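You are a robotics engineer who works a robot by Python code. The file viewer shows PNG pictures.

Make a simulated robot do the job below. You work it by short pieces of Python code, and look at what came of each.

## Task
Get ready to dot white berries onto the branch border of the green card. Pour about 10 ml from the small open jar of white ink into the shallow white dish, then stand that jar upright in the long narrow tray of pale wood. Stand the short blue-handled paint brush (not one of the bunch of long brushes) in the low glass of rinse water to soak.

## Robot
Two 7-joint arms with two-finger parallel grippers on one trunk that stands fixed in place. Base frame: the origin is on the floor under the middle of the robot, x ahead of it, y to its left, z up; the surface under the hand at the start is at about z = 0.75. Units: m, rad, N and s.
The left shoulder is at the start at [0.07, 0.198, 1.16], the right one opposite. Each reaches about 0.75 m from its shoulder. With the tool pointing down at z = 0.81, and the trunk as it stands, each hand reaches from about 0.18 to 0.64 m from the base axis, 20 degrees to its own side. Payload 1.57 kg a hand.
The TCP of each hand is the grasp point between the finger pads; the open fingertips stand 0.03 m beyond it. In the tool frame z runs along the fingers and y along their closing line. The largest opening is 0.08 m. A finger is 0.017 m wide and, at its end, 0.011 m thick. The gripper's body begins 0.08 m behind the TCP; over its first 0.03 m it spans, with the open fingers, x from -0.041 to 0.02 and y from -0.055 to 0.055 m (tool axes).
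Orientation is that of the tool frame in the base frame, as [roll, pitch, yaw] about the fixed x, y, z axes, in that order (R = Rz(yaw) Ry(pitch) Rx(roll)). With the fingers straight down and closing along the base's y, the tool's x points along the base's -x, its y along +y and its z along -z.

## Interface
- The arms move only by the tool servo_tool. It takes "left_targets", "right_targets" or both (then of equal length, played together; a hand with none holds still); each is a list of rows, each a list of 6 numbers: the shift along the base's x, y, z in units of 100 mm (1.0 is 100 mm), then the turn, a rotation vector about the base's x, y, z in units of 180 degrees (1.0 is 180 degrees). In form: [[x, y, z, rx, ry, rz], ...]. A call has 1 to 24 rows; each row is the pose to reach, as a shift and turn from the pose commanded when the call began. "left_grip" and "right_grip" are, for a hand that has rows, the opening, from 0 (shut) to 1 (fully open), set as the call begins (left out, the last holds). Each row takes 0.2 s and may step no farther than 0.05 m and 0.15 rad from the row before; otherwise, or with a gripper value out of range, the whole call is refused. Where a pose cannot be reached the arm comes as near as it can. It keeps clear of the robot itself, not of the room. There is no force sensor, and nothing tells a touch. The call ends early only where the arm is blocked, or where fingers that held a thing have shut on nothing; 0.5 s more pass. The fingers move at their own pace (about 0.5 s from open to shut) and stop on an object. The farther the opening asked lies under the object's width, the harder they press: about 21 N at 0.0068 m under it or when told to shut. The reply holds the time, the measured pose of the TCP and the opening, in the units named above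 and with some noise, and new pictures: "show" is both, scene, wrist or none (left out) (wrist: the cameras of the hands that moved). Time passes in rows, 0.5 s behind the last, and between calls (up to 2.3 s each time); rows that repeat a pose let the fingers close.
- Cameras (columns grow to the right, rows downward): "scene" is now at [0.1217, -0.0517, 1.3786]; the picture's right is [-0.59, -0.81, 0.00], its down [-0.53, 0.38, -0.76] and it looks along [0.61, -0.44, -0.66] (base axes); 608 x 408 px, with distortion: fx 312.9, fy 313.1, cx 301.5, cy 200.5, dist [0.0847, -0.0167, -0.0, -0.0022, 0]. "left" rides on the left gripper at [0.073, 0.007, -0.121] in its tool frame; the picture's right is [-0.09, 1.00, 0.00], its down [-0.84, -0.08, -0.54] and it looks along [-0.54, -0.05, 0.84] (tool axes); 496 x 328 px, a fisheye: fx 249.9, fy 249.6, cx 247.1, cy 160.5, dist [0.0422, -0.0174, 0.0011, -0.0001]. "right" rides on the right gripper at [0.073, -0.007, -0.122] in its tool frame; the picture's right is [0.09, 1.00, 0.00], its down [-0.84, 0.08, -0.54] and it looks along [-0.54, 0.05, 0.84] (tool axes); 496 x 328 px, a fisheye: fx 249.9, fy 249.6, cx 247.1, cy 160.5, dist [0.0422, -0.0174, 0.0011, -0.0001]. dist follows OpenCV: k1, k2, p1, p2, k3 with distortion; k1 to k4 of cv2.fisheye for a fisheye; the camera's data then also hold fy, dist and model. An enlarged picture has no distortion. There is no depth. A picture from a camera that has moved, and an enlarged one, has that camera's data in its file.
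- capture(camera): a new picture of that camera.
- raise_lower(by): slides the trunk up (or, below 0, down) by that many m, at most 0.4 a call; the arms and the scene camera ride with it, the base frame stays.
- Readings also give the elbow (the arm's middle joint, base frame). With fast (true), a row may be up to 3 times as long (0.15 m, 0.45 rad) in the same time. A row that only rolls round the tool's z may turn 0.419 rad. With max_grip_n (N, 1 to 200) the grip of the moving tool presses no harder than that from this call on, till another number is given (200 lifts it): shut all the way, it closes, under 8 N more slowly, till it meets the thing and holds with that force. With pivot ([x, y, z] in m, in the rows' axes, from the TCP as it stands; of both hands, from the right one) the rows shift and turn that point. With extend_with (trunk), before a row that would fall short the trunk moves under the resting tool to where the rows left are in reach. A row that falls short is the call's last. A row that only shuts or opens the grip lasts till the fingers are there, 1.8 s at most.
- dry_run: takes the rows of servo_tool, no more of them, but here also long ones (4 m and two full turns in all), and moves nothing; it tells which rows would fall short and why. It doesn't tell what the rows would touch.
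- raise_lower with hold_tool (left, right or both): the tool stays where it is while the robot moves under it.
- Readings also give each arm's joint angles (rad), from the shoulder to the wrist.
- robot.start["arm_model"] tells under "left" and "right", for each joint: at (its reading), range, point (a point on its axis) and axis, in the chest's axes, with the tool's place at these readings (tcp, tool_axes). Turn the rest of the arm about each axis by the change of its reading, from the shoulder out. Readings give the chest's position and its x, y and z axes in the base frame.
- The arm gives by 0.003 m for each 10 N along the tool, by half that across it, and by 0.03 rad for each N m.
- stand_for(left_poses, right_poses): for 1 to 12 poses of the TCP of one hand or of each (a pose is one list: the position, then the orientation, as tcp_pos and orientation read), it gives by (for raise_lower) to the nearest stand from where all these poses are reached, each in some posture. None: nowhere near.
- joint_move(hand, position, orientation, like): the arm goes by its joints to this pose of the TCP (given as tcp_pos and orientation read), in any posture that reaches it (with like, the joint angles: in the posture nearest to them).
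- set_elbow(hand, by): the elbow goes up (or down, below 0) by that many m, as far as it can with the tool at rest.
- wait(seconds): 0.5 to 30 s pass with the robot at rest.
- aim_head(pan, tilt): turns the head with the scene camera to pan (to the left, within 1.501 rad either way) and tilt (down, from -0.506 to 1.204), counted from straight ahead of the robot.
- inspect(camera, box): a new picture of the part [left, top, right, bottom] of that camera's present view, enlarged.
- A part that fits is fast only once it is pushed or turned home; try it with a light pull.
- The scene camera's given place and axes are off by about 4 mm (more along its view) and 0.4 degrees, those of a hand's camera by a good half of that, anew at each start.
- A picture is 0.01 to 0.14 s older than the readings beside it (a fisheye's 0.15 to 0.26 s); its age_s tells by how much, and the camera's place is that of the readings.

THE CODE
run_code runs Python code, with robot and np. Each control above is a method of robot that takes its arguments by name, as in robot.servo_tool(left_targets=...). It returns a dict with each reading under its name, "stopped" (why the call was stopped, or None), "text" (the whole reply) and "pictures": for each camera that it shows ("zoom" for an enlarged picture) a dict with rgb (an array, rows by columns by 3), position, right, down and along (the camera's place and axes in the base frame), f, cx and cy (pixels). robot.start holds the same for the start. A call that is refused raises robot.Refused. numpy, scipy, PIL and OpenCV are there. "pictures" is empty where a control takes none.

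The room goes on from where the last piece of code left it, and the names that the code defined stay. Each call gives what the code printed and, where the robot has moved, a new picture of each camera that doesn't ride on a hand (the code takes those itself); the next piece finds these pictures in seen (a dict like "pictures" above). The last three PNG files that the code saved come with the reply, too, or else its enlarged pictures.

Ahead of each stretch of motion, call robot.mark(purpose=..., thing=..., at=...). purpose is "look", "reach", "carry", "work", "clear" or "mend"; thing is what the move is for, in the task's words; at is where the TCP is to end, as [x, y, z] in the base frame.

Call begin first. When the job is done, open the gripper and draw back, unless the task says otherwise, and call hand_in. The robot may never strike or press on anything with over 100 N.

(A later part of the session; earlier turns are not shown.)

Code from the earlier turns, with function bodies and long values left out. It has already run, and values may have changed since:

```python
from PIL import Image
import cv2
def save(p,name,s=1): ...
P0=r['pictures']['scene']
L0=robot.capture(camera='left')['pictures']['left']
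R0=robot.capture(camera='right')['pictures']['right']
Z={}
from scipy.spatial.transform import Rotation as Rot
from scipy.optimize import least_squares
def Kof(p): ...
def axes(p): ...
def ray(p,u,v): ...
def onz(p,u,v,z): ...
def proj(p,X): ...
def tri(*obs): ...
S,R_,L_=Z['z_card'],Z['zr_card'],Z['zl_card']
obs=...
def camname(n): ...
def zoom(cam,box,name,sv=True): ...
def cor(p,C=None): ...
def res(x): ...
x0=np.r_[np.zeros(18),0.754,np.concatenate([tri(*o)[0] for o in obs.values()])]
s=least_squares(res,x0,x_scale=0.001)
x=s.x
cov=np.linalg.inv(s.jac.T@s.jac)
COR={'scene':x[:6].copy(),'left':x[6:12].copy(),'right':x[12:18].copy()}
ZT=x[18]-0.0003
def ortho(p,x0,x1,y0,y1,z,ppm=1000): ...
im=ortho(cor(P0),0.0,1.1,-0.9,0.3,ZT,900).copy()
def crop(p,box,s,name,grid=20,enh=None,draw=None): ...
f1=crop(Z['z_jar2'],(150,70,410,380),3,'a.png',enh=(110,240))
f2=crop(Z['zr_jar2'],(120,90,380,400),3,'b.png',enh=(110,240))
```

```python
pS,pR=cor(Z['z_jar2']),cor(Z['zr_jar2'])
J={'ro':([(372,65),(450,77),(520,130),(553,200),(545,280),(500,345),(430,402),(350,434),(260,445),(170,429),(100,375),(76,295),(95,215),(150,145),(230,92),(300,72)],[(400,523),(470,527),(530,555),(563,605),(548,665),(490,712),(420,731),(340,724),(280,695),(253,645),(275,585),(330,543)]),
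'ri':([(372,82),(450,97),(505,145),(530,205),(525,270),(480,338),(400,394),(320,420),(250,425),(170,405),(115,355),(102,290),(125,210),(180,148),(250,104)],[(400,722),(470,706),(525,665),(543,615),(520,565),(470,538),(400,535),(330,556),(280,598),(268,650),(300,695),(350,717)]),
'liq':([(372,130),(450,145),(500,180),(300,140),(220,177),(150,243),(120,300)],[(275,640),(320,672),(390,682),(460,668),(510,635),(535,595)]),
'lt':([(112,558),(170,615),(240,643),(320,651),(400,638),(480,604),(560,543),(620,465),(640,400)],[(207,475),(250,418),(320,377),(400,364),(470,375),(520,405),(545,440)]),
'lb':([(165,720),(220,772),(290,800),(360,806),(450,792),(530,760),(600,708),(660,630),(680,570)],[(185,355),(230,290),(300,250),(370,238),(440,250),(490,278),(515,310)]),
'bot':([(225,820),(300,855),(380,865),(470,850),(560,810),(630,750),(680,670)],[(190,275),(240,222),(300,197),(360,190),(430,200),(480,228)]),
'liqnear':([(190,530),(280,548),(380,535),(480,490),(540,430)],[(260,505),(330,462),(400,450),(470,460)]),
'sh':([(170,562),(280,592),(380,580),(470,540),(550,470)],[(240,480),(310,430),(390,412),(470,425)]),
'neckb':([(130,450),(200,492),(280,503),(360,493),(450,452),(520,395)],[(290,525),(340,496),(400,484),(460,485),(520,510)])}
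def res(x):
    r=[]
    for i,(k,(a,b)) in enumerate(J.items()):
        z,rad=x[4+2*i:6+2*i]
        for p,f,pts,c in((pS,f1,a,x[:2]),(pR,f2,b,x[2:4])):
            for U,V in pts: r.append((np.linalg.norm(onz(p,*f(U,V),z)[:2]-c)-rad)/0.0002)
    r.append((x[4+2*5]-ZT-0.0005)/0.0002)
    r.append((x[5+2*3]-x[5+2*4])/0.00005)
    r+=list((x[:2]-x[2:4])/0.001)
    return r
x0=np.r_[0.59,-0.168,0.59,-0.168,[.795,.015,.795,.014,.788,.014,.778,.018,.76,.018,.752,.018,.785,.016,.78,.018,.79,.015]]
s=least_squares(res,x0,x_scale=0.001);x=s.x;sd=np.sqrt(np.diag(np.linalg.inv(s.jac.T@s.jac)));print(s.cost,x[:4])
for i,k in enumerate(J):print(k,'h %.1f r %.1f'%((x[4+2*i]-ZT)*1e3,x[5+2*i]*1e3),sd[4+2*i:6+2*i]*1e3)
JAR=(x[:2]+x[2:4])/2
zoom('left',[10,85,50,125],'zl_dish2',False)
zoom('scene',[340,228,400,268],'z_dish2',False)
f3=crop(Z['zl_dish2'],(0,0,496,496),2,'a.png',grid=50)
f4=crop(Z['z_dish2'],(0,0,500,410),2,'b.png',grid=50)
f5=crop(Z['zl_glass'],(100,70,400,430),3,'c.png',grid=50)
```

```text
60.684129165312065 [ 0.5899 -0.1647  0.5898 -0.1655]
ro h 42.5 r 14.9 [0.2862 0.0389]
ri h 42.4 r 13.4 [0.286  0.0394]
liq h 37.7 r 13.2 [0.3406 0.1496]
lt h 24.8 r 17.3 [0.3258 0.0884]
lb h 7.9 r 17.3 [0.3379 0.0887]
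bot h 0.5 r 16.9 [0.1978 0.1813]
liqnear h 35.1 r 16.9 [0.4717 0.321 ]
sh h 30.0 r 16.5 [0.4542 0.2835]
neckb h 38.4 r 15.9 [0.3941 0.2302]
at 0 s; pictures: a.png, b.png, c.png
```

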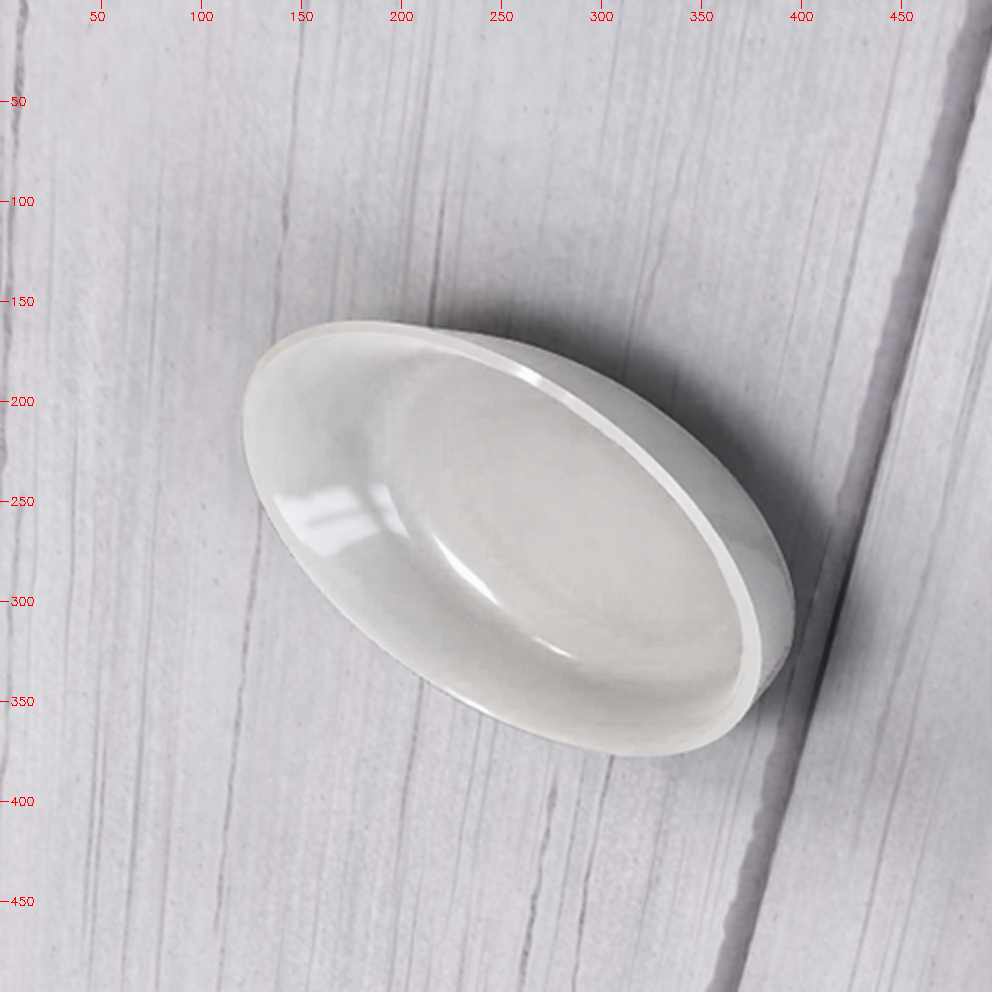

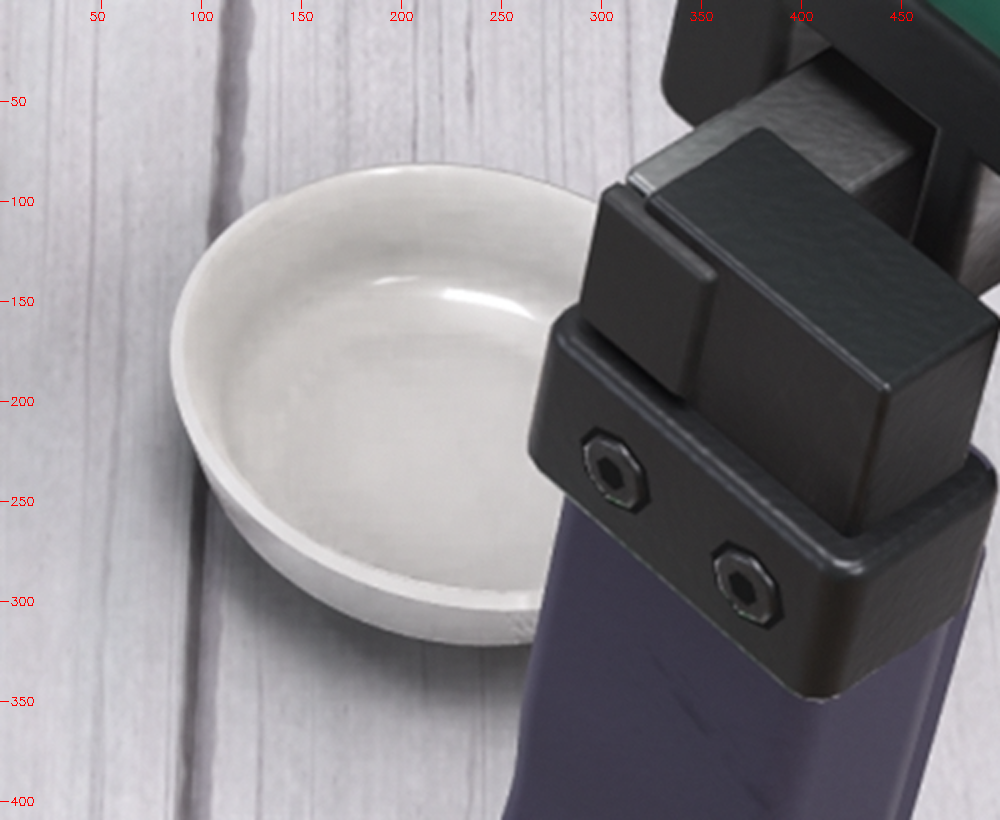

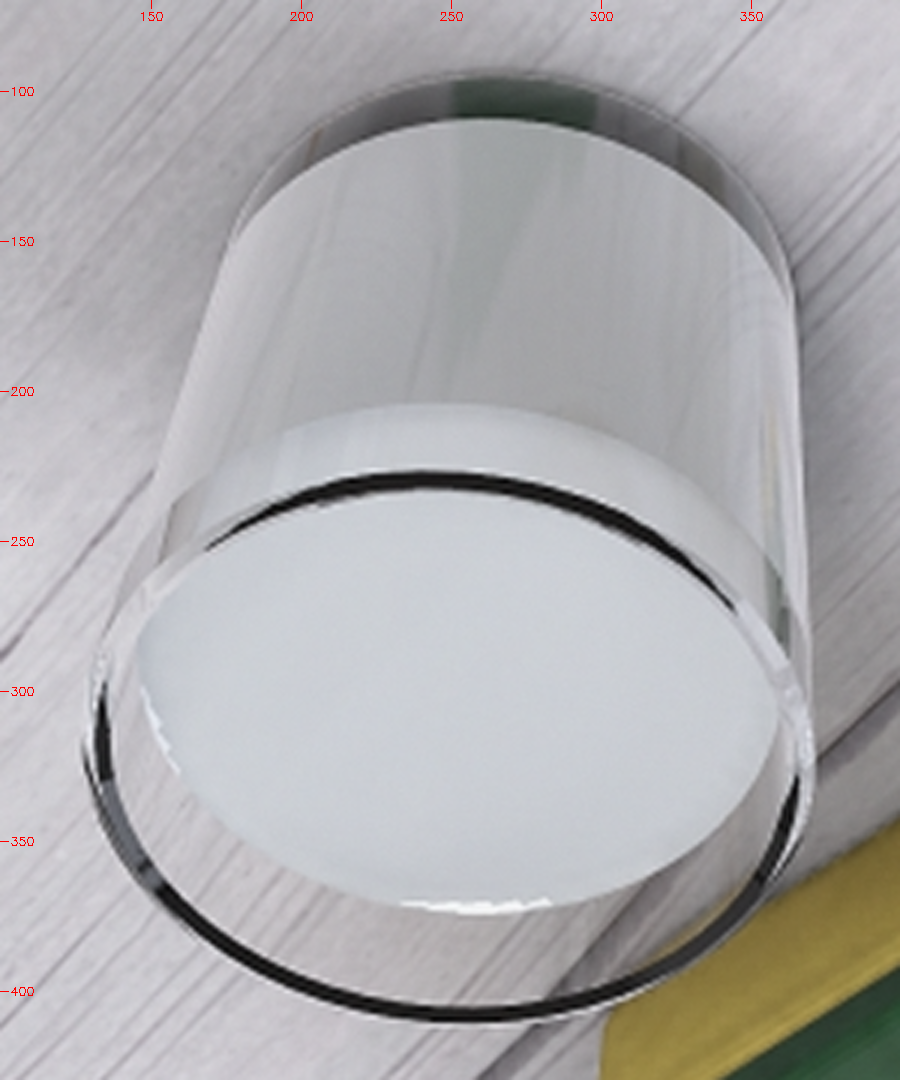

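```python
def fitc(sets,x0,fixz=None,fixr=None,fixc=None):
    def res(x):
        r=[(np.linalg.norm(onz(p,*f(U,V),x[2])[:2]-x[:2])-x[3])/0.0002 for p,f,pts in sets for U,V in pts]
        if fixz is not None:r.append((x[2]-fixz)/1e-5)
        if fixr is not None:r.append((x[3]-fixr)/1e-5)
        if fixc is not None:r+=list((x[:2]-fixc)/1e-5)
        return r
    s=least_squares(res,x0,x_scale=0.001);return s.x,round(float(np.sqrt(np.mean(s.fun**2))*0.2),2)
I=lambda u,v:(u,v)
dl=(cor(Z['zl_dish2']),f3,[(360,319),(290,335),(250,375),(241,430),(256,505),(300,575),(370,645),(470,710),(560,745),(650,757),(720,738),(757,690),(760,630),(735,555),(680,475),(600,405),(520,360),(440,330)])
ds=(cor(Z['z_dish2']),f4,[(590,198),(510,173),(420,163),(330,175),(250,210),(195,267),(170,350),(185,425),(240,502),(320,563),(420,600),(510,610)])
DISH,e=fitc([dl,ds],[.44,-.48,.77,.037]);print('dish',DISH,e)
gl=cor(Z['zl_glass']);gs=cor(Z['z_glass'])
g1=(gl,f5,[(420,480),(320,493),(240,527),(103,710),(107,780),(150,875),(230,955),(340,1002),(470,1016),(600,998),(700,950),(770,870),(793,790),(720,592),(640,528),(540,491)])
g2=(gs,I,[(148,114),(170,102),(190,97),(215,96),(240,100),(260,112),(273,128),(266,172),(250,193),(225,211),(200,222),(175,227)])
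G,e=fitc([g1,g2],[.68,-.08,.82,.033]);print('glass rim',G,e)
print('glass rim L at z',[fitc([g1],[.68,-.08,.82,.033],fixz=z) for z in(.82,.83)])
g3=(gl,f5,[(240,205),(300,135),(390,85),(500,68),(600,82),(690,128),(760,200),(790,270)])
g4=(gs,I,[(165,316),(185,331),(215,336),(250,328),(285,308),(305,282),(311,260)])
print('bottom',fitc([g3],[.68,-.08,.752,.03],fixz=ZT+0.001),fitc([g4],[.68,-.08,.752,.03],fixz=ZT+0.001))
g5=(gl,f5,[(245,232),(320,160),(400,128),(490,118),(600,134),(690,183),(760,255)])
print('inner bottom',fitc([g5],[.68,-.08,.76,.03],fixc=G[:2]))
g6=(gl,f5,[(138,650),(150,730),(220,820),(320,880),(470,914),(600,895),(700,845),(765,765),(778,715)])
print('water',fitc([g6],[.68,-.08,.81,.03],fixc=G[:2]))
ts,tr,tl=cor(Z['z_tray']),cor(Z['zr_tray']),cor(Z['zl_tray'])
print('tray near right top',tri((ts,390,157),(tr,136,133),(tl,116,131)))
print('tray far right top',tri((ts,399,85),(tr,51,203),(tl,87,213)))
for uv in[(24,114),(57,47),(390,157),(399,85)]:print(onz(ts,*uv,ZT+0.014))
print('cap1',onz(ts,78,49,0.7995),'lid',onz(cor(Z['z_jar']),348,284,ZT+0.011))
```

```text
dish [ 0.4462 -0.4853  0.7716  0.0363] 0.49
glass rim [ 0.6735 -0.0832  0.8185  0.0317] 0.35
glass rim L at z [(array([ 0.6722, -0.0828,  0.82  ,  0.0316]), 0.33), (array([ 0.6637, -0.0806,  0.83  ,  0.0307]), 0.32)]
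bottom (array([ 0.6711, -0.0828,  0.7525,  0.0288]), 0.12) (array([ 0.6706, -0.083 ,  0.7525,  0.0289]), 0.12)
inner bottom (array([ 0.6735, -0.0832,  0.7582,  0.0291]), 0.17)
water (array([ 0.6735, -0.0832,  0.8066,  0.0298]), 0.18)
tray near right top (array([ 0.5037, -0.4193,  0.7629]), [0.002, 0.0036, 0.0016])
tray far right top (array([ 0.5512, -0.4662,  0.7652]), [0.0009, 0.0002, 0.0008])
[ 0.6828 -0.2394  0.7655]
[ 0.7287 -0.2891  0.7655]
[ 0.5043 -0.4191  0.7655]
[ 0.5519 -0.467   0.7655]
cap1 [ 0.6846 -0.2868  0.7995] lid [ 0.5274 -0.1893  0.7625]
at 0 s; pictures: none, as the robot has not moved
```

```python
def Rtool(az,tilt):
    # az: heading of tool x (camera side); tilt: fingers lean forward from straight down, deg
    return Rot.from_euler('z',az,degrees=True)*Rot.from_euler('y',-tilt,degrees=True)*Rot.from_euler('x',180,degrees=True)
def pose(r,h='right'): return np.array(r[h+'_tcp_pos'],float),Rot.from_euler('xyz',r[h+'_orientation'])
def avgpose(n=8):
    rs=[robot.capture(camera='right') for _ in range(n)]
    return rs
rs=avgpose(6); print(rs[0].keys()); print(rs[0]['text'])
for r in rs: print(r['pictures']['right']['position'],r['pictures']['right']['along'],r.get('right_tcp_pos'))
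CMD=list(pose(robot.start))
def rows_of(poses):
    return [[float(v) for v in np.r_[(p-CMD[0])*10,(R*CMD[1].inv()).as_rotvec()/np.pi]] for p,R in poses]
def ease(n,a=0.25):
    t=np.linspace(0,1,2001);v=np.minimum(1,np.minimum(t,1-t)/a);s=np.cumsum(v);s/=s[-1];return np.interp(np.arange(1,n+1)/n,t,s)
AZ=25;TILT=45
Rg=Rtool(AZ,TILT);print(Rg.as_matrix())
gp=np.r_[JAR,ZT+0.026]-Rg.apply([0,0,0.020])
pre=gp-Rg.apply([0,0,0.065])
s=ease(24,0.17)
path1=[(CMD[0]+(pre-CMD[0])*np.array([u,u,u**1.3]),Rtool(180+(AZ-180)*u,TILT*u**2)) for u in s]
print(max((b[1]*a[1].inv()).magnitude() for a,b in zip(path1,path1[1:])))
r=robot.dry_run(right_targets=rows_of(path1));print(r['text'])
def P6(p,R): return [float(v) for v in np.r_[p,R.as_euler('xyz')]]
def jar_tcp(base,az,th):
    # TCP pose for jar base centre at base, heading az, jar tilt th
    Rj=Rot.from_euler('z',az,degrees=True)*Rot.from_euler('y',th,degrees=True);Rt=Rtool(az,TILT-th)
    return base+Rj.apply([0,0,0.026])-Rt.apply([0,0,0.02]),Rt
def lip_tcp(lip,az,th):
    Rj=Rot.from_euler('z',az,degrees=True)*Rot.from_euler('y',th,degrees=True)
    return jar_tcp(lip-Rj.apply([0.0149,0,0.0425]),az,th)
for az in(25,35,45):
    lip=np.r_[DISH[:2],0.81]
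    ps=path1[3::4]+[(gp,Rg),(gp+[0,0,0.08],Rg),lip_tcp(lip+[0,0,0.03],az,0),lip_tcp(lip,az,40),lip_tcp(lip-[0,0,0.01],az,72),lip_tcp(lip+[0,0,0.03],az,0),jar_tcp(np.array([0.556,-0.414,0.755]),20,0)]
    print(az,robot.dry_run(right_targets=rows_of(ps))['text'])
    print([round(float(np.linalg.norm(p-R.apply([0,0,0.21])-[0.07,-0.198,1.16])),3) for p,R in ps])
```

```text
dict_keys(['stopped', 'text', 'taken', 'pictures'])
taken
[ 0.1757 -0.3068  1.1595] [ 0.5395  0.0529 -0.8403] None
[ 0.1757 -0.3068  1.1595] [ 0.5395  0.0529 -0.8403] None
[ 0.1757 -0.3068  1.1595] [ 0.5395  0.0529 -0.8403] None
[ 0.1757 -0.3068  1.1595] [ 0.5395  0.0529 -0.8403] None
[ 0.1757 -0.3068  1.1595] [ 0.5395  0.0529 -0.8403] None
[ 0.1757 -0.3068  1.1595] [ 0.5395  0.0529 -0.8403] None
[[ 0.6409  0.4226  0.6409]
 [ 0.2988 -0.9063  0.2988]
 [ 0.7071  0.     -0.7071]]
0.1522306269331247
every row is in reach
25 every row is in reach
[0.242, 0.291, 0.343, 0.372, 0.375, 0.378, 0.434, 0.399, 0.456, 0.472, 0.538, 0.456, 0.481]
35 every row is in reach
[0.242, 0.291, 0.343, 0.372, 0.375, 0.378, 0.434, 0.399, 0.485, 0.479, 0.526, 0.485, 0.481]
45 every row is in reach
[0.242, 0.291, 0.343, 0.372, 0.375, 0.378, 0.434, 0.399, 0.513, 0.486, 0.513, 0.513, 0.481]
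at 0 s; pictures: scene
```

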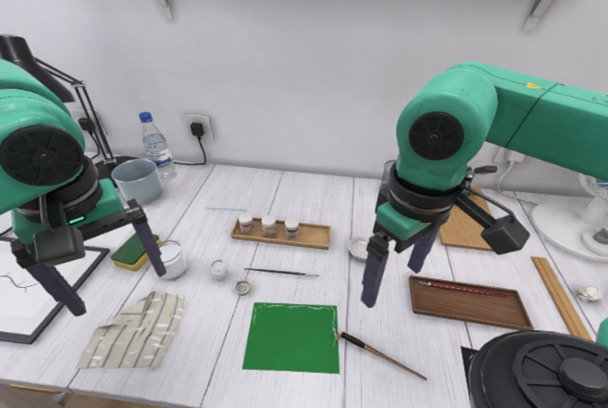

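```python
CMD[1]=Rtool(180,0)
LOG=[]
def go(poses,grip=None,**kw):
    a=dict(right_targets=rows_of(poses),**kw)
    if grip is not None:a['right_grip']=grip
    r=robot.servo_tool(**a)
    CMD[0],CMD[1]=np.array(poses[-1][0]),poses[-1][1]
    p,R=pose(r);LOG.append((CMD[0],CMD[1],r))
    print('t',r['t'],'stopped',r['stopped'],'pos',p,'err mm',(p-CMD[0])*1e3,'rot err',(R*CMD[1].inv()).as_rotvec(),'w',r['right_grip_width'],'q',r['right_joint angles'],'elbow',r['right_elbow'],'chest',r['chest position'])
    return r
def cap(cam):
    p=robot.capture(camera=cam)['pictures'][cam];p['cam']=cam;return p
def zoomat(cam,X,half,name,sv=True):
    p=cor(cap(cam));u,v=proj(p,X)[0];H,W=p['rgb'].shape[:2];hv=half*(0.67 if cam=='scene' else 1)
    return zoom(cam,[max(0,u-half),max(0,v-hv),min(W,u+half),min(H,v+hv)],name,sv)
AZ=30;Rg=Rtool(AZ,TILT)
gp=np.r_[JAR,ZT+0.026]-Rg.apply([0,0,0.020]);pre=gp-Rg.apply([0,0,0.06])
path1=[(CMD[0]+(pre-CMD[0])*np.array([u,u,u**1.3]),Rtool(180+(AZ-180)*u,TILT*u**2)) for u in ease(24,0.17)]
robot.mark(purpose='reach',thing='small open jar of white ink',at=[float(v) for v in gp])
r=go(path1,0.75);print(r['text'])
R1=cap('right');save(R1,'r1.png',2)
zoomat('right',np.r_[JAR,ZT+0.024],42,'zr_jar3');zoomat('scene',np.r_[DISH[:3]],30,'z_dish3')
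```

```text
t 6.0 stopped None pos [ 0.5381 -0.1908  0.8352] err mm [-2.731   2.6308  1.1185] rot err [-0.0022  0.0015 -0.0007] w 0.06 q [0.623, 1.054, -0.939, 1.562, -1.854, 0.562, -0.199] elbow [0.1655, -0.4032, 1.0549] chest [0.0027, -0.0008, 1.1605]
t: 6.0
left_tcp_pos: [0.4437, -0.0109, 1.0496]
left_orientation: [3.141, -0.002, -3.142]
left_grip_width: 0.08
left_joint angles: [1.806, 0.33, -1.489, 1.7, 1.812, -1.696, 1.395]
left_elbow: [0.3061, 0.2507, 1.2211]
right_tcp_pos: [0.5381, -0.1908, 0.8352]
right_orientation: [3.14, -0.783, 0.524]
right_grip_width: 0.06
right_joint angles: [0.623, 1.054, -0.939, 1.562, -1.854, 0.562, -0.199]
right_elbow: [0.1655, -0.4032, 1.0549]
right joints allow a turn about the tool's z of: [4.014, -2.793]
trunk travel left (down, up): [-0.734, 0.206]
chest position: [0.0027, -0.0008, 1.1605]
chest axes: [[1.0, 0.0, -0.0027], [0.0, 1.0, 0.001], [0.0027, -0.001, 1.0]]
head pan, tilt: [-0.628, 0.712]
at 6 s; pictures: scene, r1.png, zr_jar3.png, z_dish3.png
```

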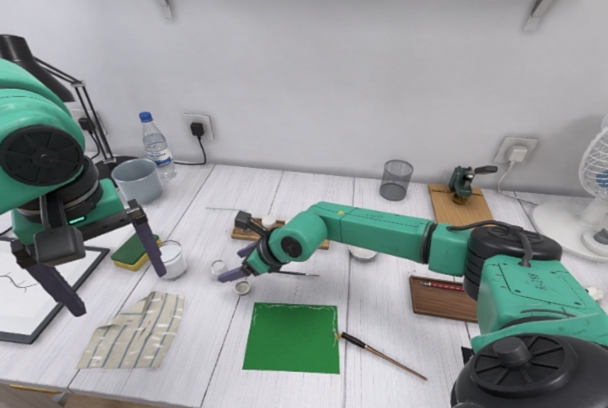

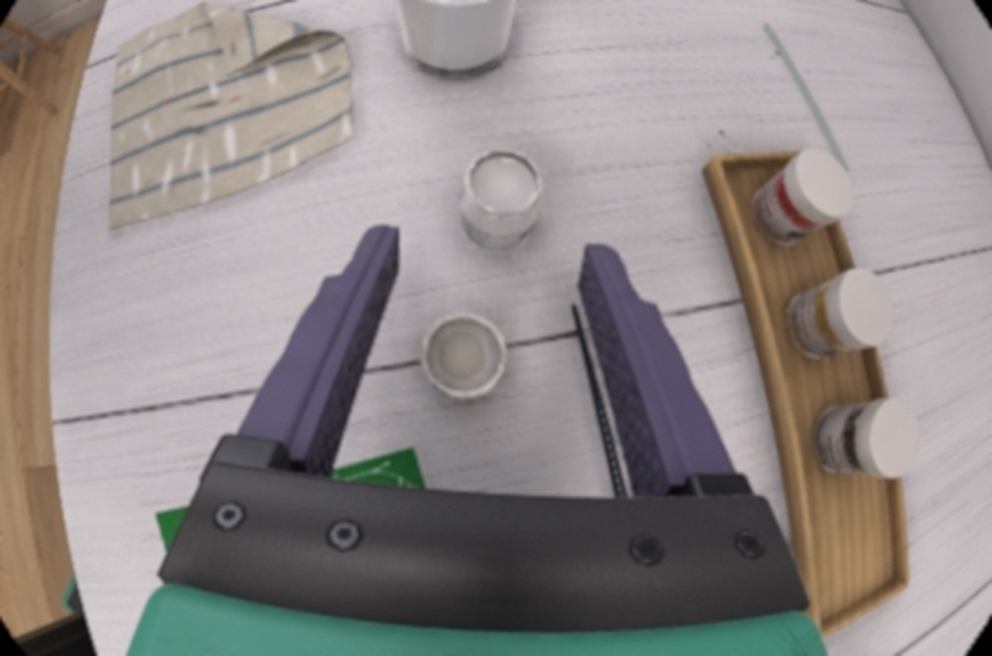

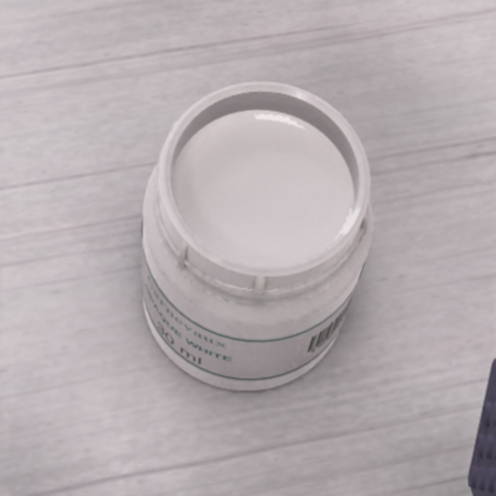

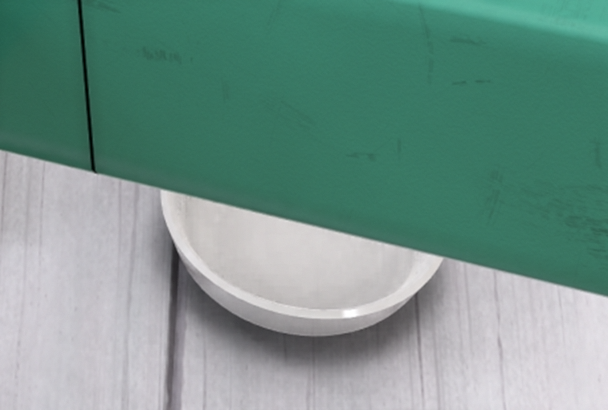

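```python
f6=crop(Z['zr_jar3'],(120,60,400,410),3,'a.png',enh=(100,225))
zoom('right',[160,85,340,185],'zr_fing',False)
f7=crop(Z['zr_fing'],(0,100,496,400),2,'b.png',grid=50)
zoomat('scene',np.r_[JAR,ZT+0.024],22,'z_jar3',False)
f8=crop(Z['z_jar3'],(150,30,460,390),3,'c.png',enh=(100,235))
p,R=pose(r)
print(R1['position'],R1['along'],R.inv().apply(R1['position']-p),R.inv().apply(axes(R1)))
print(Z['z_jar3']['position'],axes(Z['z_jar3']))
```

```text
[ 0.5053 -0.2039  0.9722] [ 0.2091  0.0609 -0.976 ] [ 0.0719 -0.0049 -0.1218] [[ 0.0924  0.9957 -0.0007]
 [-0.8375  0.0773 -0.5409]
 [-0.5386  0.0506  0.8411]]
[ 0.1229 -0.0514  1.3785] [[-0.5871 -0.8095  0.0008]
 [-0.5315  0.3847 -0.7547]
 [ 0.6106 -0.4435 -0.6561]]
at 6 s; pictures: a.png, b.png, c.png
```

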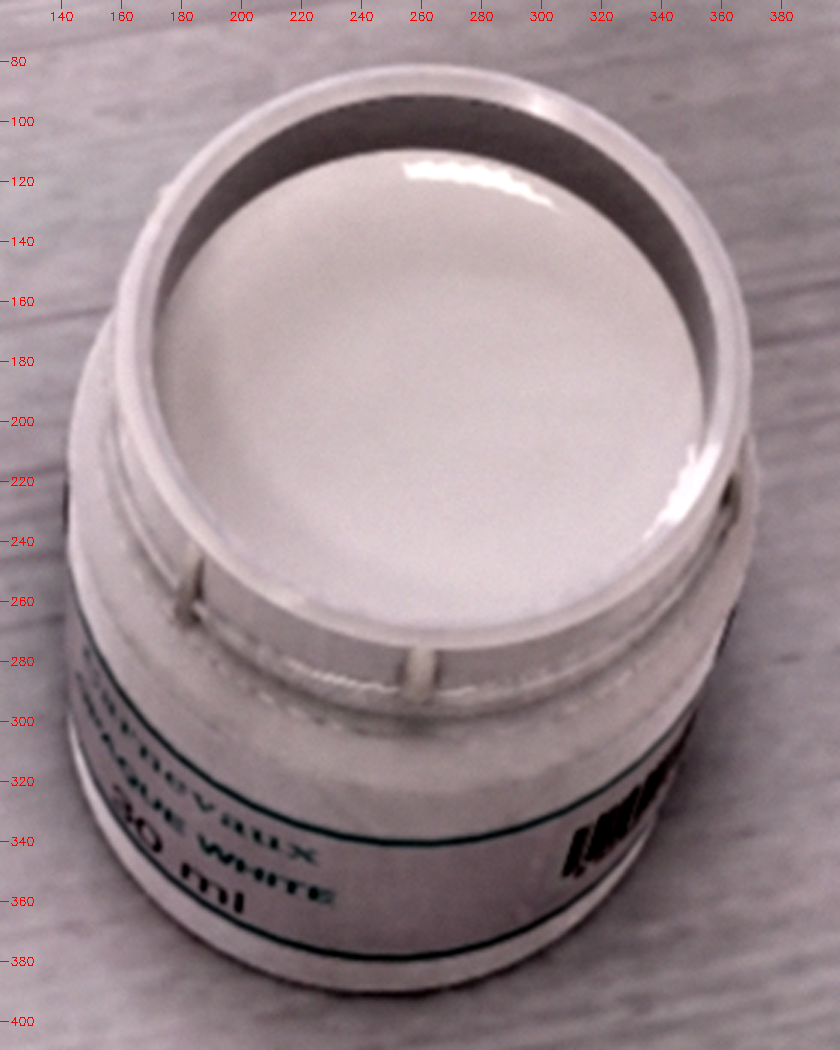

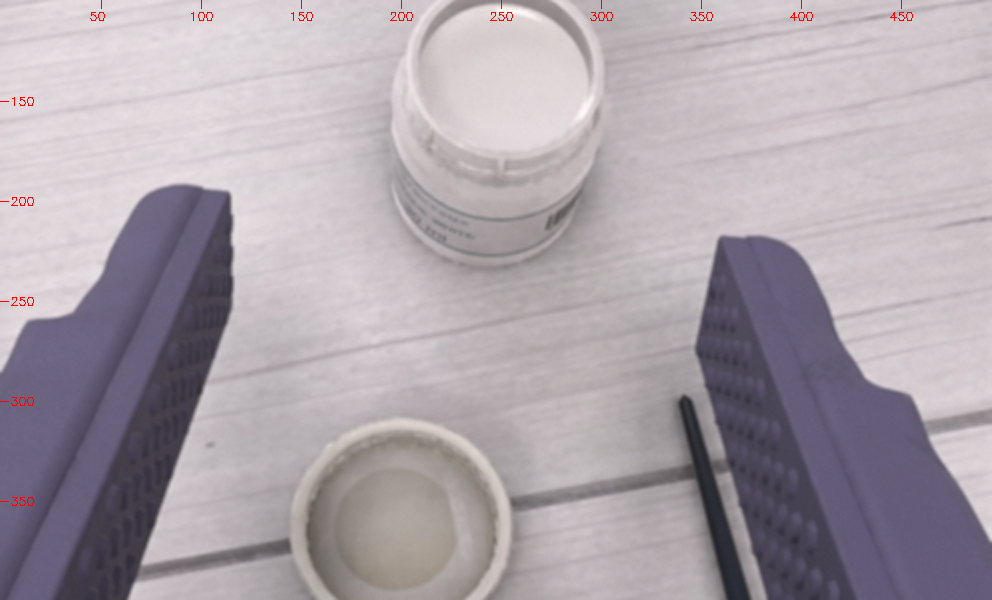

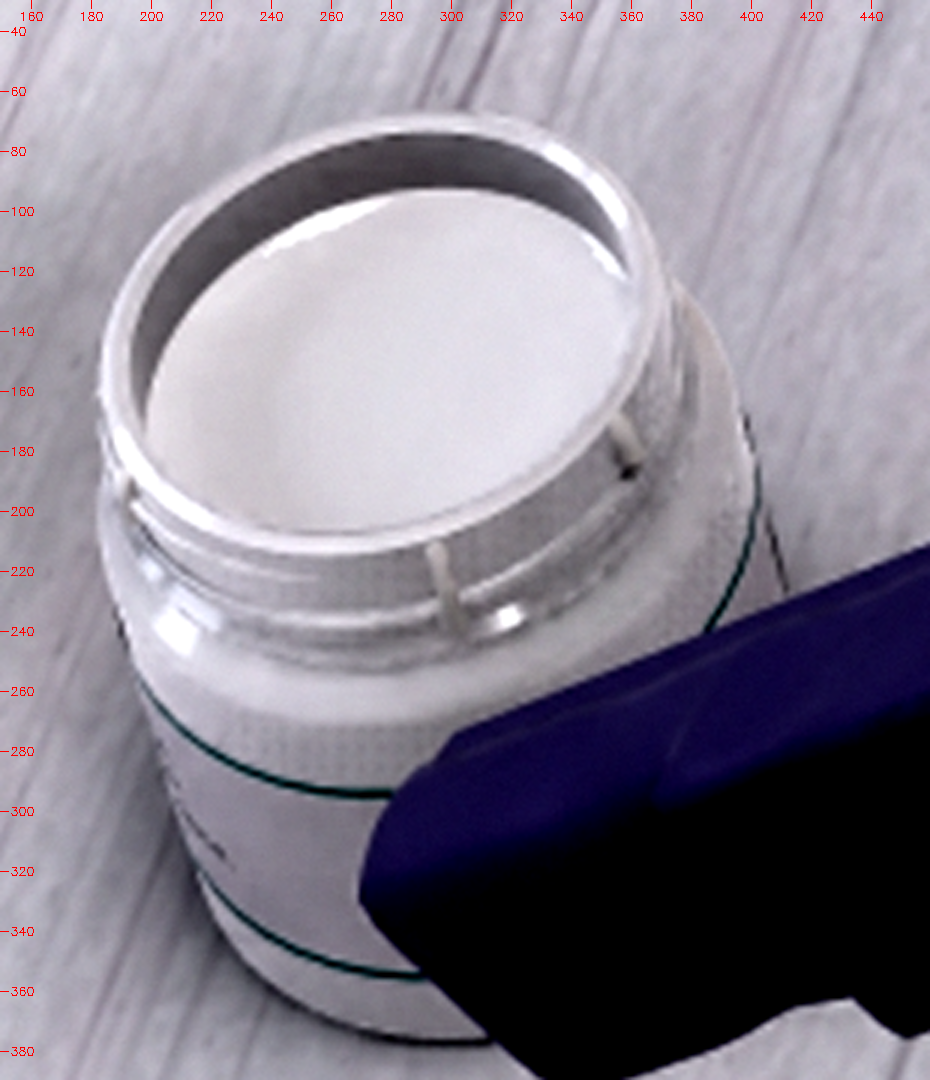

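```python
CT=np.array([0.073,-0.007,-0.122]);AT=np.array([[0.0924,0.9957,0],[-0.8375,0.0777,-0.5409],[-0.5386,0.0500,0.8411]])
def intool(p):
    q=dict(p);q['position']=CT.copy();q['right'],q['down'],q['along']=AT;return cor(q)
def atpose(p,pos,R):
    q=dict(p);q['position']=pos+R.apply(CT);q['right'],q['down'],q['along']=R.apply(AT);return cor(q)
q=intool(Z['zr_fing'])
for uv,y in[((230,192),-.03),((720,237),.03),((232,305),-.03),((696,350),.03)]:
    d=ray(q,*f7(*uv));o=q['position'];print(o+d*(0.03-o[2])/d[2], o+d*(y-o[1])/d[1])
J3={'ro':[(420,65),(520,80),(620,127),(700,208),(745,310),(748,410),(710,510),(630,592),(520,638),(420,648),(310,625),(215,560),(145,465),(116,360),(135,250),(200,155),(300,88)],
'ri':[(420,95),(520,112),(610,160),(680,235),(717,330),(712,430),(670,515),(600,580),(510,618),(420,626),(320,603),(230,545),(170,455),(151,360),(170,262),(230,175),(320,115)],
'liq':[(420,148),(520,167),(600,215),(665,292),(698,380),(320,163),(240,207),(180,280)],
'lt':[(80,620),(130,710),(200,777),(300,826),(400,844),(500,832),(600,788),(670,728)],
'lb':[(85,750),(130,835),(200,902),(300,947),(390,958),(480,943),(560,905),(630,838)],
'bot':[(130,865),(200,933),(300,980),(390,992),(480,977),(560,937),(620,880)]}
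OFF=np.array([-0.0018,0.0013,0.0005])
q3=atpose(Z['zr_jar3'],CMD[0]+OFF,CMD[1])
for k,rad in[('ro',.0149),('ri',.0134),('liq',.0132),('lt',.0173),('lb',.0173),('bot',.0169)]:
    print(k,fitc([(q3,f6,J3[k])],[*JAR,.79,rad],fixr=rad))
def res(x):
    r=[]
    for i,k in enumerate(J3):
        z,rad=x[6+2*i:8+2*i]
        for p,f,pts,c,sg in((pS,f1,J[k][0],x[:2],2e-4),(pR,f2,J[k][1],x[2:4],2.5e-4),(q3,f6,J3[k],x[4:6],1.3e-4)):
            for U,V in pts: r.append((np.linalg.norm(onz(p,*f(U,V),z)[:2]-c)-rad)/sg)
    r.append((x[7+2*3]-x[7+2*4])/0.00005)
    r+=list((x[:2]-x[2:4])/0.001)+list((x[4:6]-x[2:4])/0.0015)
    return r
x0=np.r_[JAR,JAR,JAR,[.795,.015,.795,.014,.788,.014,.778,.018,.76,.018,.752,.018]]
s=least_squares(res,x0,x_scale=0.001);x=s.x;sd=np.sqrt(np.diag(np.linalg.inv(s.jac.T@s.jac)));print(s.cost,x[:6])
for i,k in enumerate(J3):print(k,'h %.1f r %.2f'%((x[6+2*i]-ZT)*1e3,x[7+2*i]*1e3),sd[6+2*i:8+2*i]*1e3)
q1=atpose(R1,CMD[0]+OFF,CMD[1]);qf=atpose(Z['zr_fing'],CMD[0]+OFF,CMD[1])
print('bend',onz(qf,*f7(685,396),ZT+0.0012),tri((qf,*f7(685,396)),(cor(Z['zr_jar']),85,243)))
print('FL',onz(q1,206.5,224,ZT),tri((q1,206.5,224),(cor(R_),269,440),(cor(L_),386,416.5)))
```

```text
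[ 0.0091 -0.0326  0.03  ] [ 0.0155 -0.03    0.0146]
[0.0088 0.0298 0.03  ] [0.0085 0.03   0.0307]
[-0.0068 -0.0325  0.03  ] [ 0.001  -0.03    0.0152]
[-0.0077  0.0298  0.03  ] [-0.0081  0.03    0.0308]
ro (array([ 0.5933, -0.1633,  0.7958,  0.0149]), 0.06)
ri (array([ 0.5927, -0.1636,  0.7965,  0.0134]), 0.12)
liq (array([ 0.5935, -0.1631,  0.7908,  0.0132]), 0.05)
lt (array([ 0.5932, -0.1631,  0.7779,  0.0173]), 0.03)
lb (array([ 0.5954, -0.1621,  0.7549,  0.0173]), 0.02)
bot (array([ 0.5932, -0.1635,  0.7557,  0.0169]), 0.01)
94.55287867744366 [ 0.5885 -0.1645  0.588  -0.1662  0.5933 -0.1633]
ro h 44.1 r 14.88 [0.4224 0.0369]
ri h 43.9 r 13.42 [0.4225 0.0353]
liq h 39.3 r 13.32 [0.4786 0.102 ]
lt h 26.3 r 17.25 [0.4284 0.0751]
lb h 9.6 r 17.20 [0.4454 0.0755]
bot h 2.2 r 16.60 [0.4509 0.101 ]
bend [ 0.5802 -0.215   0.7527] (array([ 0.5823, -0.2153,  0.7464]), [0.0001, 0.0001])
FL [ 0.4856 -0.1914  0.7515] (array([ 0.4846, -0.1924,  0.7513]), [0.0014, 0.0003, 0.0012])
at 6 s; pictures: none, as the robot has not moved
```

```python
CMD[0]=CMD[0]+OFF   # my record of the commanded pose, matched to the readings
POSE={'zr_jar3':(CMD[0].copy(),CMD[1]),'zr_fing':(CMD[0].copy(),CMD[1])}
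COR['right'][0]+=0.0014; COR['right'][1]+=0.0007
ZT=0.752;JAR=np.array([0.5925,-0.1653])
gp=np.r_[JAR,ZT+0.0245]-Rg.apply([0,0,0.020])
p0=CMD[0].copy()
r=go([(p0+(gp-p0)*u,Rg) for u in ease(7,0.4)])
zoomat('right',np.r_[JAR,ZT+0.024],70,'zr_jar4');POSE['zr_jar4']=(CMD[0].copy(),CMD[1])
zoomat('scene',np.r_[JAR,ZT+0.024],45,'z_jar4')
def camtcp(p): return p['position']-CMD[1].apply(CT)
print((camtcp(Z['zr_jar4'])-CMD[0])*1e3)
```

```text
t 7.8 stopped None pos [ 0.5801 -0.1724  0.7906] err mm [-0.1526 -0.0289 -0.0421] rot err [-0.0022  0.0015 -0.0007] w 0.06 q [0.665, 0.805, -0.967, 1.241, -1.817, 0.52, -0.384] elbow [0.2018, -0.3625, 1.0196] chest [0.003, -0.0007, 1.1605]
[ 0.1537 -0.267  -1.228 ]
at 8 s; pictures: scene, zr_jar4.png, z_jar4.png
```

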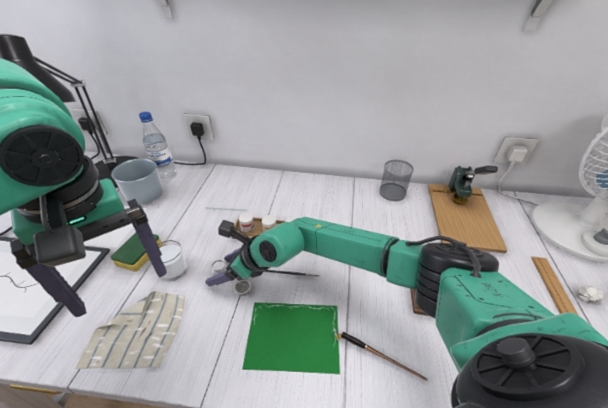

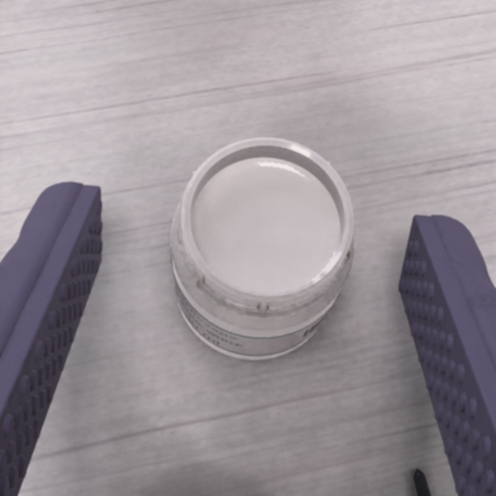

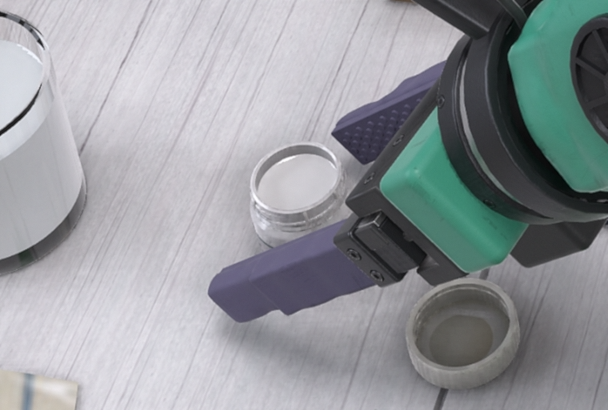

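```python
q4=atpose(Z['zr_jar4'],*POSE['zr_jar4'])
ro4=[(265,137),(300,144),(330,164),(349,194),(354,225),(345,260),(320,289),(290,302),(262,304),(228,295),(200,272),(184,243),(181,215),(192,181),(215,155),(240,142)]
c,e=fitc([(q4,I,ro4)],[*JAR,.795,.0149],fixr=0.0149);print(c,e)
print('jar grip point in tool',CMD[1].inv().apply(c[:3]-[0,0,0.018]-CMD[0]))
q=intool(Z['zr_jar4'])
for uv in[(101,187),(415,215)]:
    d=ray(q,*uv);o=q['position'];print(o+d*(0.03-o[2])/d[2])
def circ(c,r,R=None,n=60):
    a=np.linspace(0,2*np.pi,n,endpoint=False);P=np.c_[r*np.cos(a),r*np.sin(a),0*a]
    return np.array(c)+(R.apply(P) if R is not None else P)
crop(Z['zr_jar4'],(150,110,390,380),3,'a.png',enh=(100,235),draw=[(proj(q4,circ(c[:3],.0149)),(255,0,0)),(proj(q4,circ(c[:3]-[0,0,.0177],.01725)),(0,0,255)),(proj(q4,circ(c[:3]-[0,0,.0345],.01725)),(0,0,255))])
qs=cor(Z['z_jar4'])
tips=CMD[0]+CMD[1].apply([[x,y,0.03] for x in(-.0085,.0085) for y in(-.031,.031)])
crop(Z['z_jar4'],(180,80,420,340),3,'b.png',draw=[(proj(qs,circ(c[:3],.0149)),(255,0,0)),(proj(qs,tips),(255,255,0))])
```

```text
[ 0.5941 -0.1658  0.7964  0.0149] 0.14
jar grip point in tool [0.0022 0.0012 0.0195]
[ 0.0084 -0.0309  0.03  ]
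[0.0083 0.0316 0.03  ]
at 8 s; pictures: a.png, b.png
```

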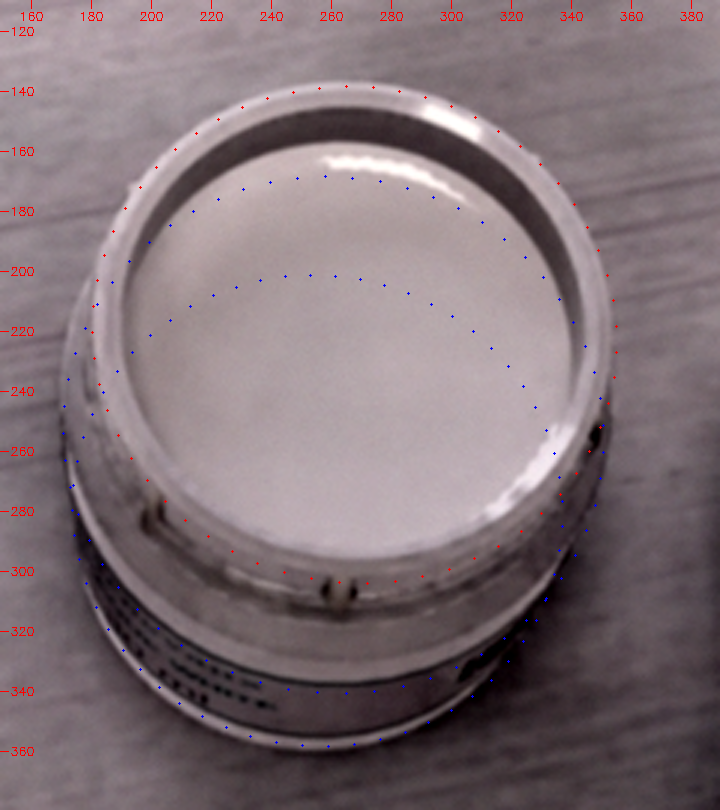

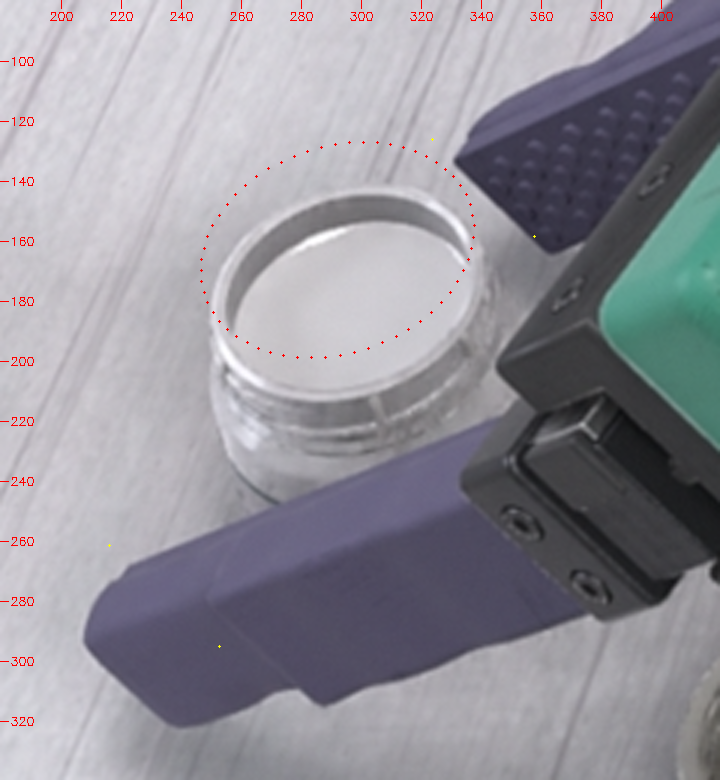

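```python
gp2=CMD[0]+Rg.apply([0,0.0008,0])
r=go([(gp2,Rg)]*3,0.0,max_grip_n=7)
print(r['text'])
zoomat('right',np.r_[JAR,ZT+0.024],45,'zr_jar5');POSE['zr_jar5']=(CMD[0].copy(),CMD[1])
zoomat('scene',np.r_[JAR,ZT+0.024],30,'z_jar5')
```

```text
t 10.6 stopped None pos [ 0.579  -0.1732  0.79  ] err mm [-1.6526 -0.1361 -0.6421] rot err [-0.004   0.0004  0.0002] w 0.0326 q [0.661, 0.806, -0.965, 1.237, -1.806, 0.517, -0.396] elbow [0.2003, -0.3618, 1.018] chest [0.0027, -0.0005, 1.1606]
t: 10.6
left_tcp_pos: [0.4424, -0.0115, 1.0498]
left_orientation: [3.141, -0.002, -3.142]
left_grip_width: 0.08
left_joint angles: [1.806, 0.33, -1.489, 1.702, 1.812, -1.696, 1.395]
left_elbow: [0.3061, 0.2507, 1.2211]
right_tcp_pos: [0.579, -0.1732, 0.79]
right_orientation: [3.137, -0.783, 0.527]
right_grip_width: 0.0326
right_joint angles: [0.661, 0.806, -0.965, 1.237, -1.806, 0.517, -0.396]
right_elbow: [0.2003, -0.3618, 1.018]
right joints allow a turn about the tool's z of: [4.189, -2.618]
trunk travel left (down, up): [-0.734, 0.206]
chest position: [0.0027, -0.0005, 1.1606]
chest axes: [[1.0, 0.0, -0.0026], [0.0, 1.0, 0.0007], [0.0026, -0.0007, 1.0]]
head pan, tilt: [-0.628, 0.712]
at 11 s; pictures: scene, zr_jar5.png, z_jar5.png
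```

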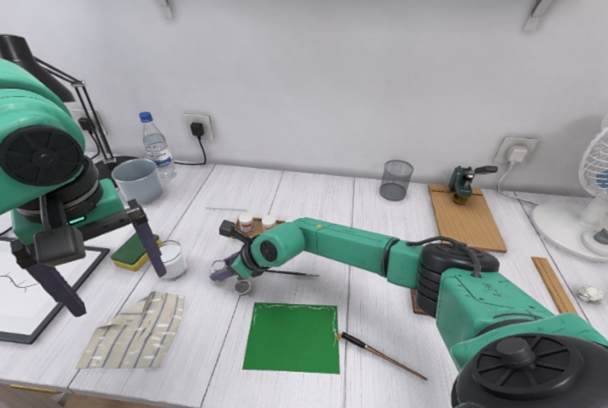

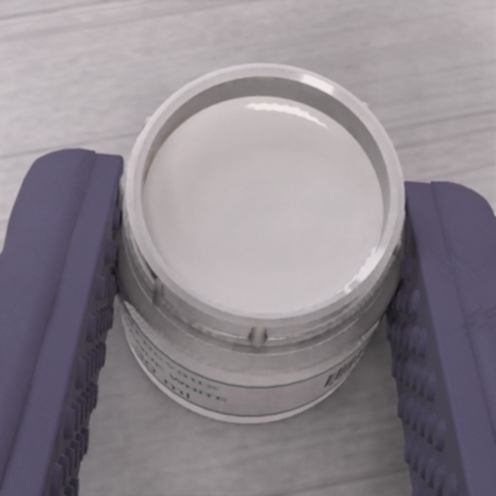

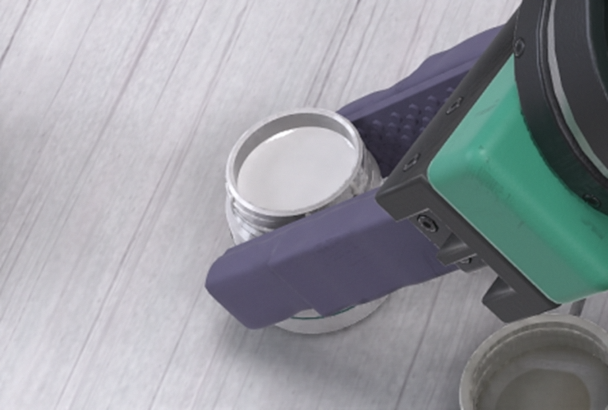

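```python
from scipy.interpolate import CubicSpline
JB=Rg.inv().apply(np.array([0.5937,-0.1658,ZT])-CMD[0])   # jar base centre in the tool frame
GZ=CMD[0][2]
print(JB)
def Rjar(az,th): return Rot.from_euler('z',az,degrees=True)*Rot.from_euler('y',th,degrees=True)
def jar_tcp(base,az,th):
    Rt=Rtool(az,TILT-th);return np.array(base)-Rt.apply(JB),Rt
def lip_tcp(lip,az,th): return jar_tcp(lip-Rjar(az,th).apply([0.0149,0,0.0425]),az,th)
def bez(P,us):
    P=np.array(P,float);n=len(P)-1
    from math import comb
    t=np.linspace(0,1,1001);C=sum(comb(n,i)*(t**i*(1-t)**(n-i))[:,None]*P[i] for i in range(n+1))
    L=np.r_[0,np.cumsum(np.linalg.norm(np.diff(C,axis=0),axis=1))];L/=L[-1]
    return np.array([[np.interp(u,L,C[:,k]) for k in range(3)] for u in us])
def mj(n):
    t=np.arange(1,n+1)/n;return 10*t**3-15*t**4+6*t**5
def cs(n):
    t=np.arange(1,n+1)/n;return (1-np.cos(np.pi*t))/2
AP=40;hd=np.array([np.cos(np.radians(AP)),np.sin(np.radians(AP)),0])
DC=np.array([0.4475,-0.485,0.7716])
b0=CMD[0]+Rg.apply(JB);b1=DC-hd*0.024+[0,0,0.016]
us=cs(22);B=bez([b0,b0+[0,0,0.11],b1+[0.03,0.06,0.05],b1],us)
ps=[jar_tcp(b,AZ+(AP-AZ)*u,0) for b,u in zip(B,us)]
print(B[::2]);print(robot.dry_run(right_targets=rows_of(ps))['text'])
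robot.mark(purpose='carry',thing='small open jar of white ink, to the shallow white dish',at=[float(v) for v in ps[-1][0]])
r=go(ps,0.0,max_grip_n=14)
R2=cap('right');save(R2,'r2.png',2);POSE['R2']=(CMD[0].copy(),CMD[1])
zoomat('right',DC,70,'zr_d1');POSE['zr_d1']=POSE['R2']
zoomat('left',DC+[0,0,0.015],24,'zl_d1')
zoomat('scene',DC+[0,0,0.015],40,'z_d1',False)
```

```text
[-0.0168  0.0002  0.0379]
[[ 0.5937 -0.1658  0.7541]
 [ 0.5923 -0.1687  0.7704]
 [ 0.584  -0.1856  0.7956]
 [ 0.5666 -0.2211  0.8157]
 [ 0.5435 -0.2682  0.8267]
 [ 0.5178 -0.3205  0.8299]
 [ 0.4921 -0.3728  0.8268]
 [ 0.4686 -0.4205  0.8191]
 [ 0.4495 -0.4593  0.8085]
 [ 0.4363 -0.486   0.7971]
 [ 0.4299 -0.4989  0.7888]]
every row is in reach
t 16.1 stopped None pos [ 0.4174 -0.5106  0.8258] err mm [-0.1271 -0.7539 -0.4421] rot err [-0.0023  0.0078  0.0021] w 0.0324 q [0.03, 1.367, -0.639, 0.883, -0.401, 1.045, -1.911] elbow [0.0942, -0.4391, 1.0959] chest [0.0025, -0.0022, 1.1601]
at 16 s; pictures: scene, r2.png, zr_d1.png, zl_d1.png
```

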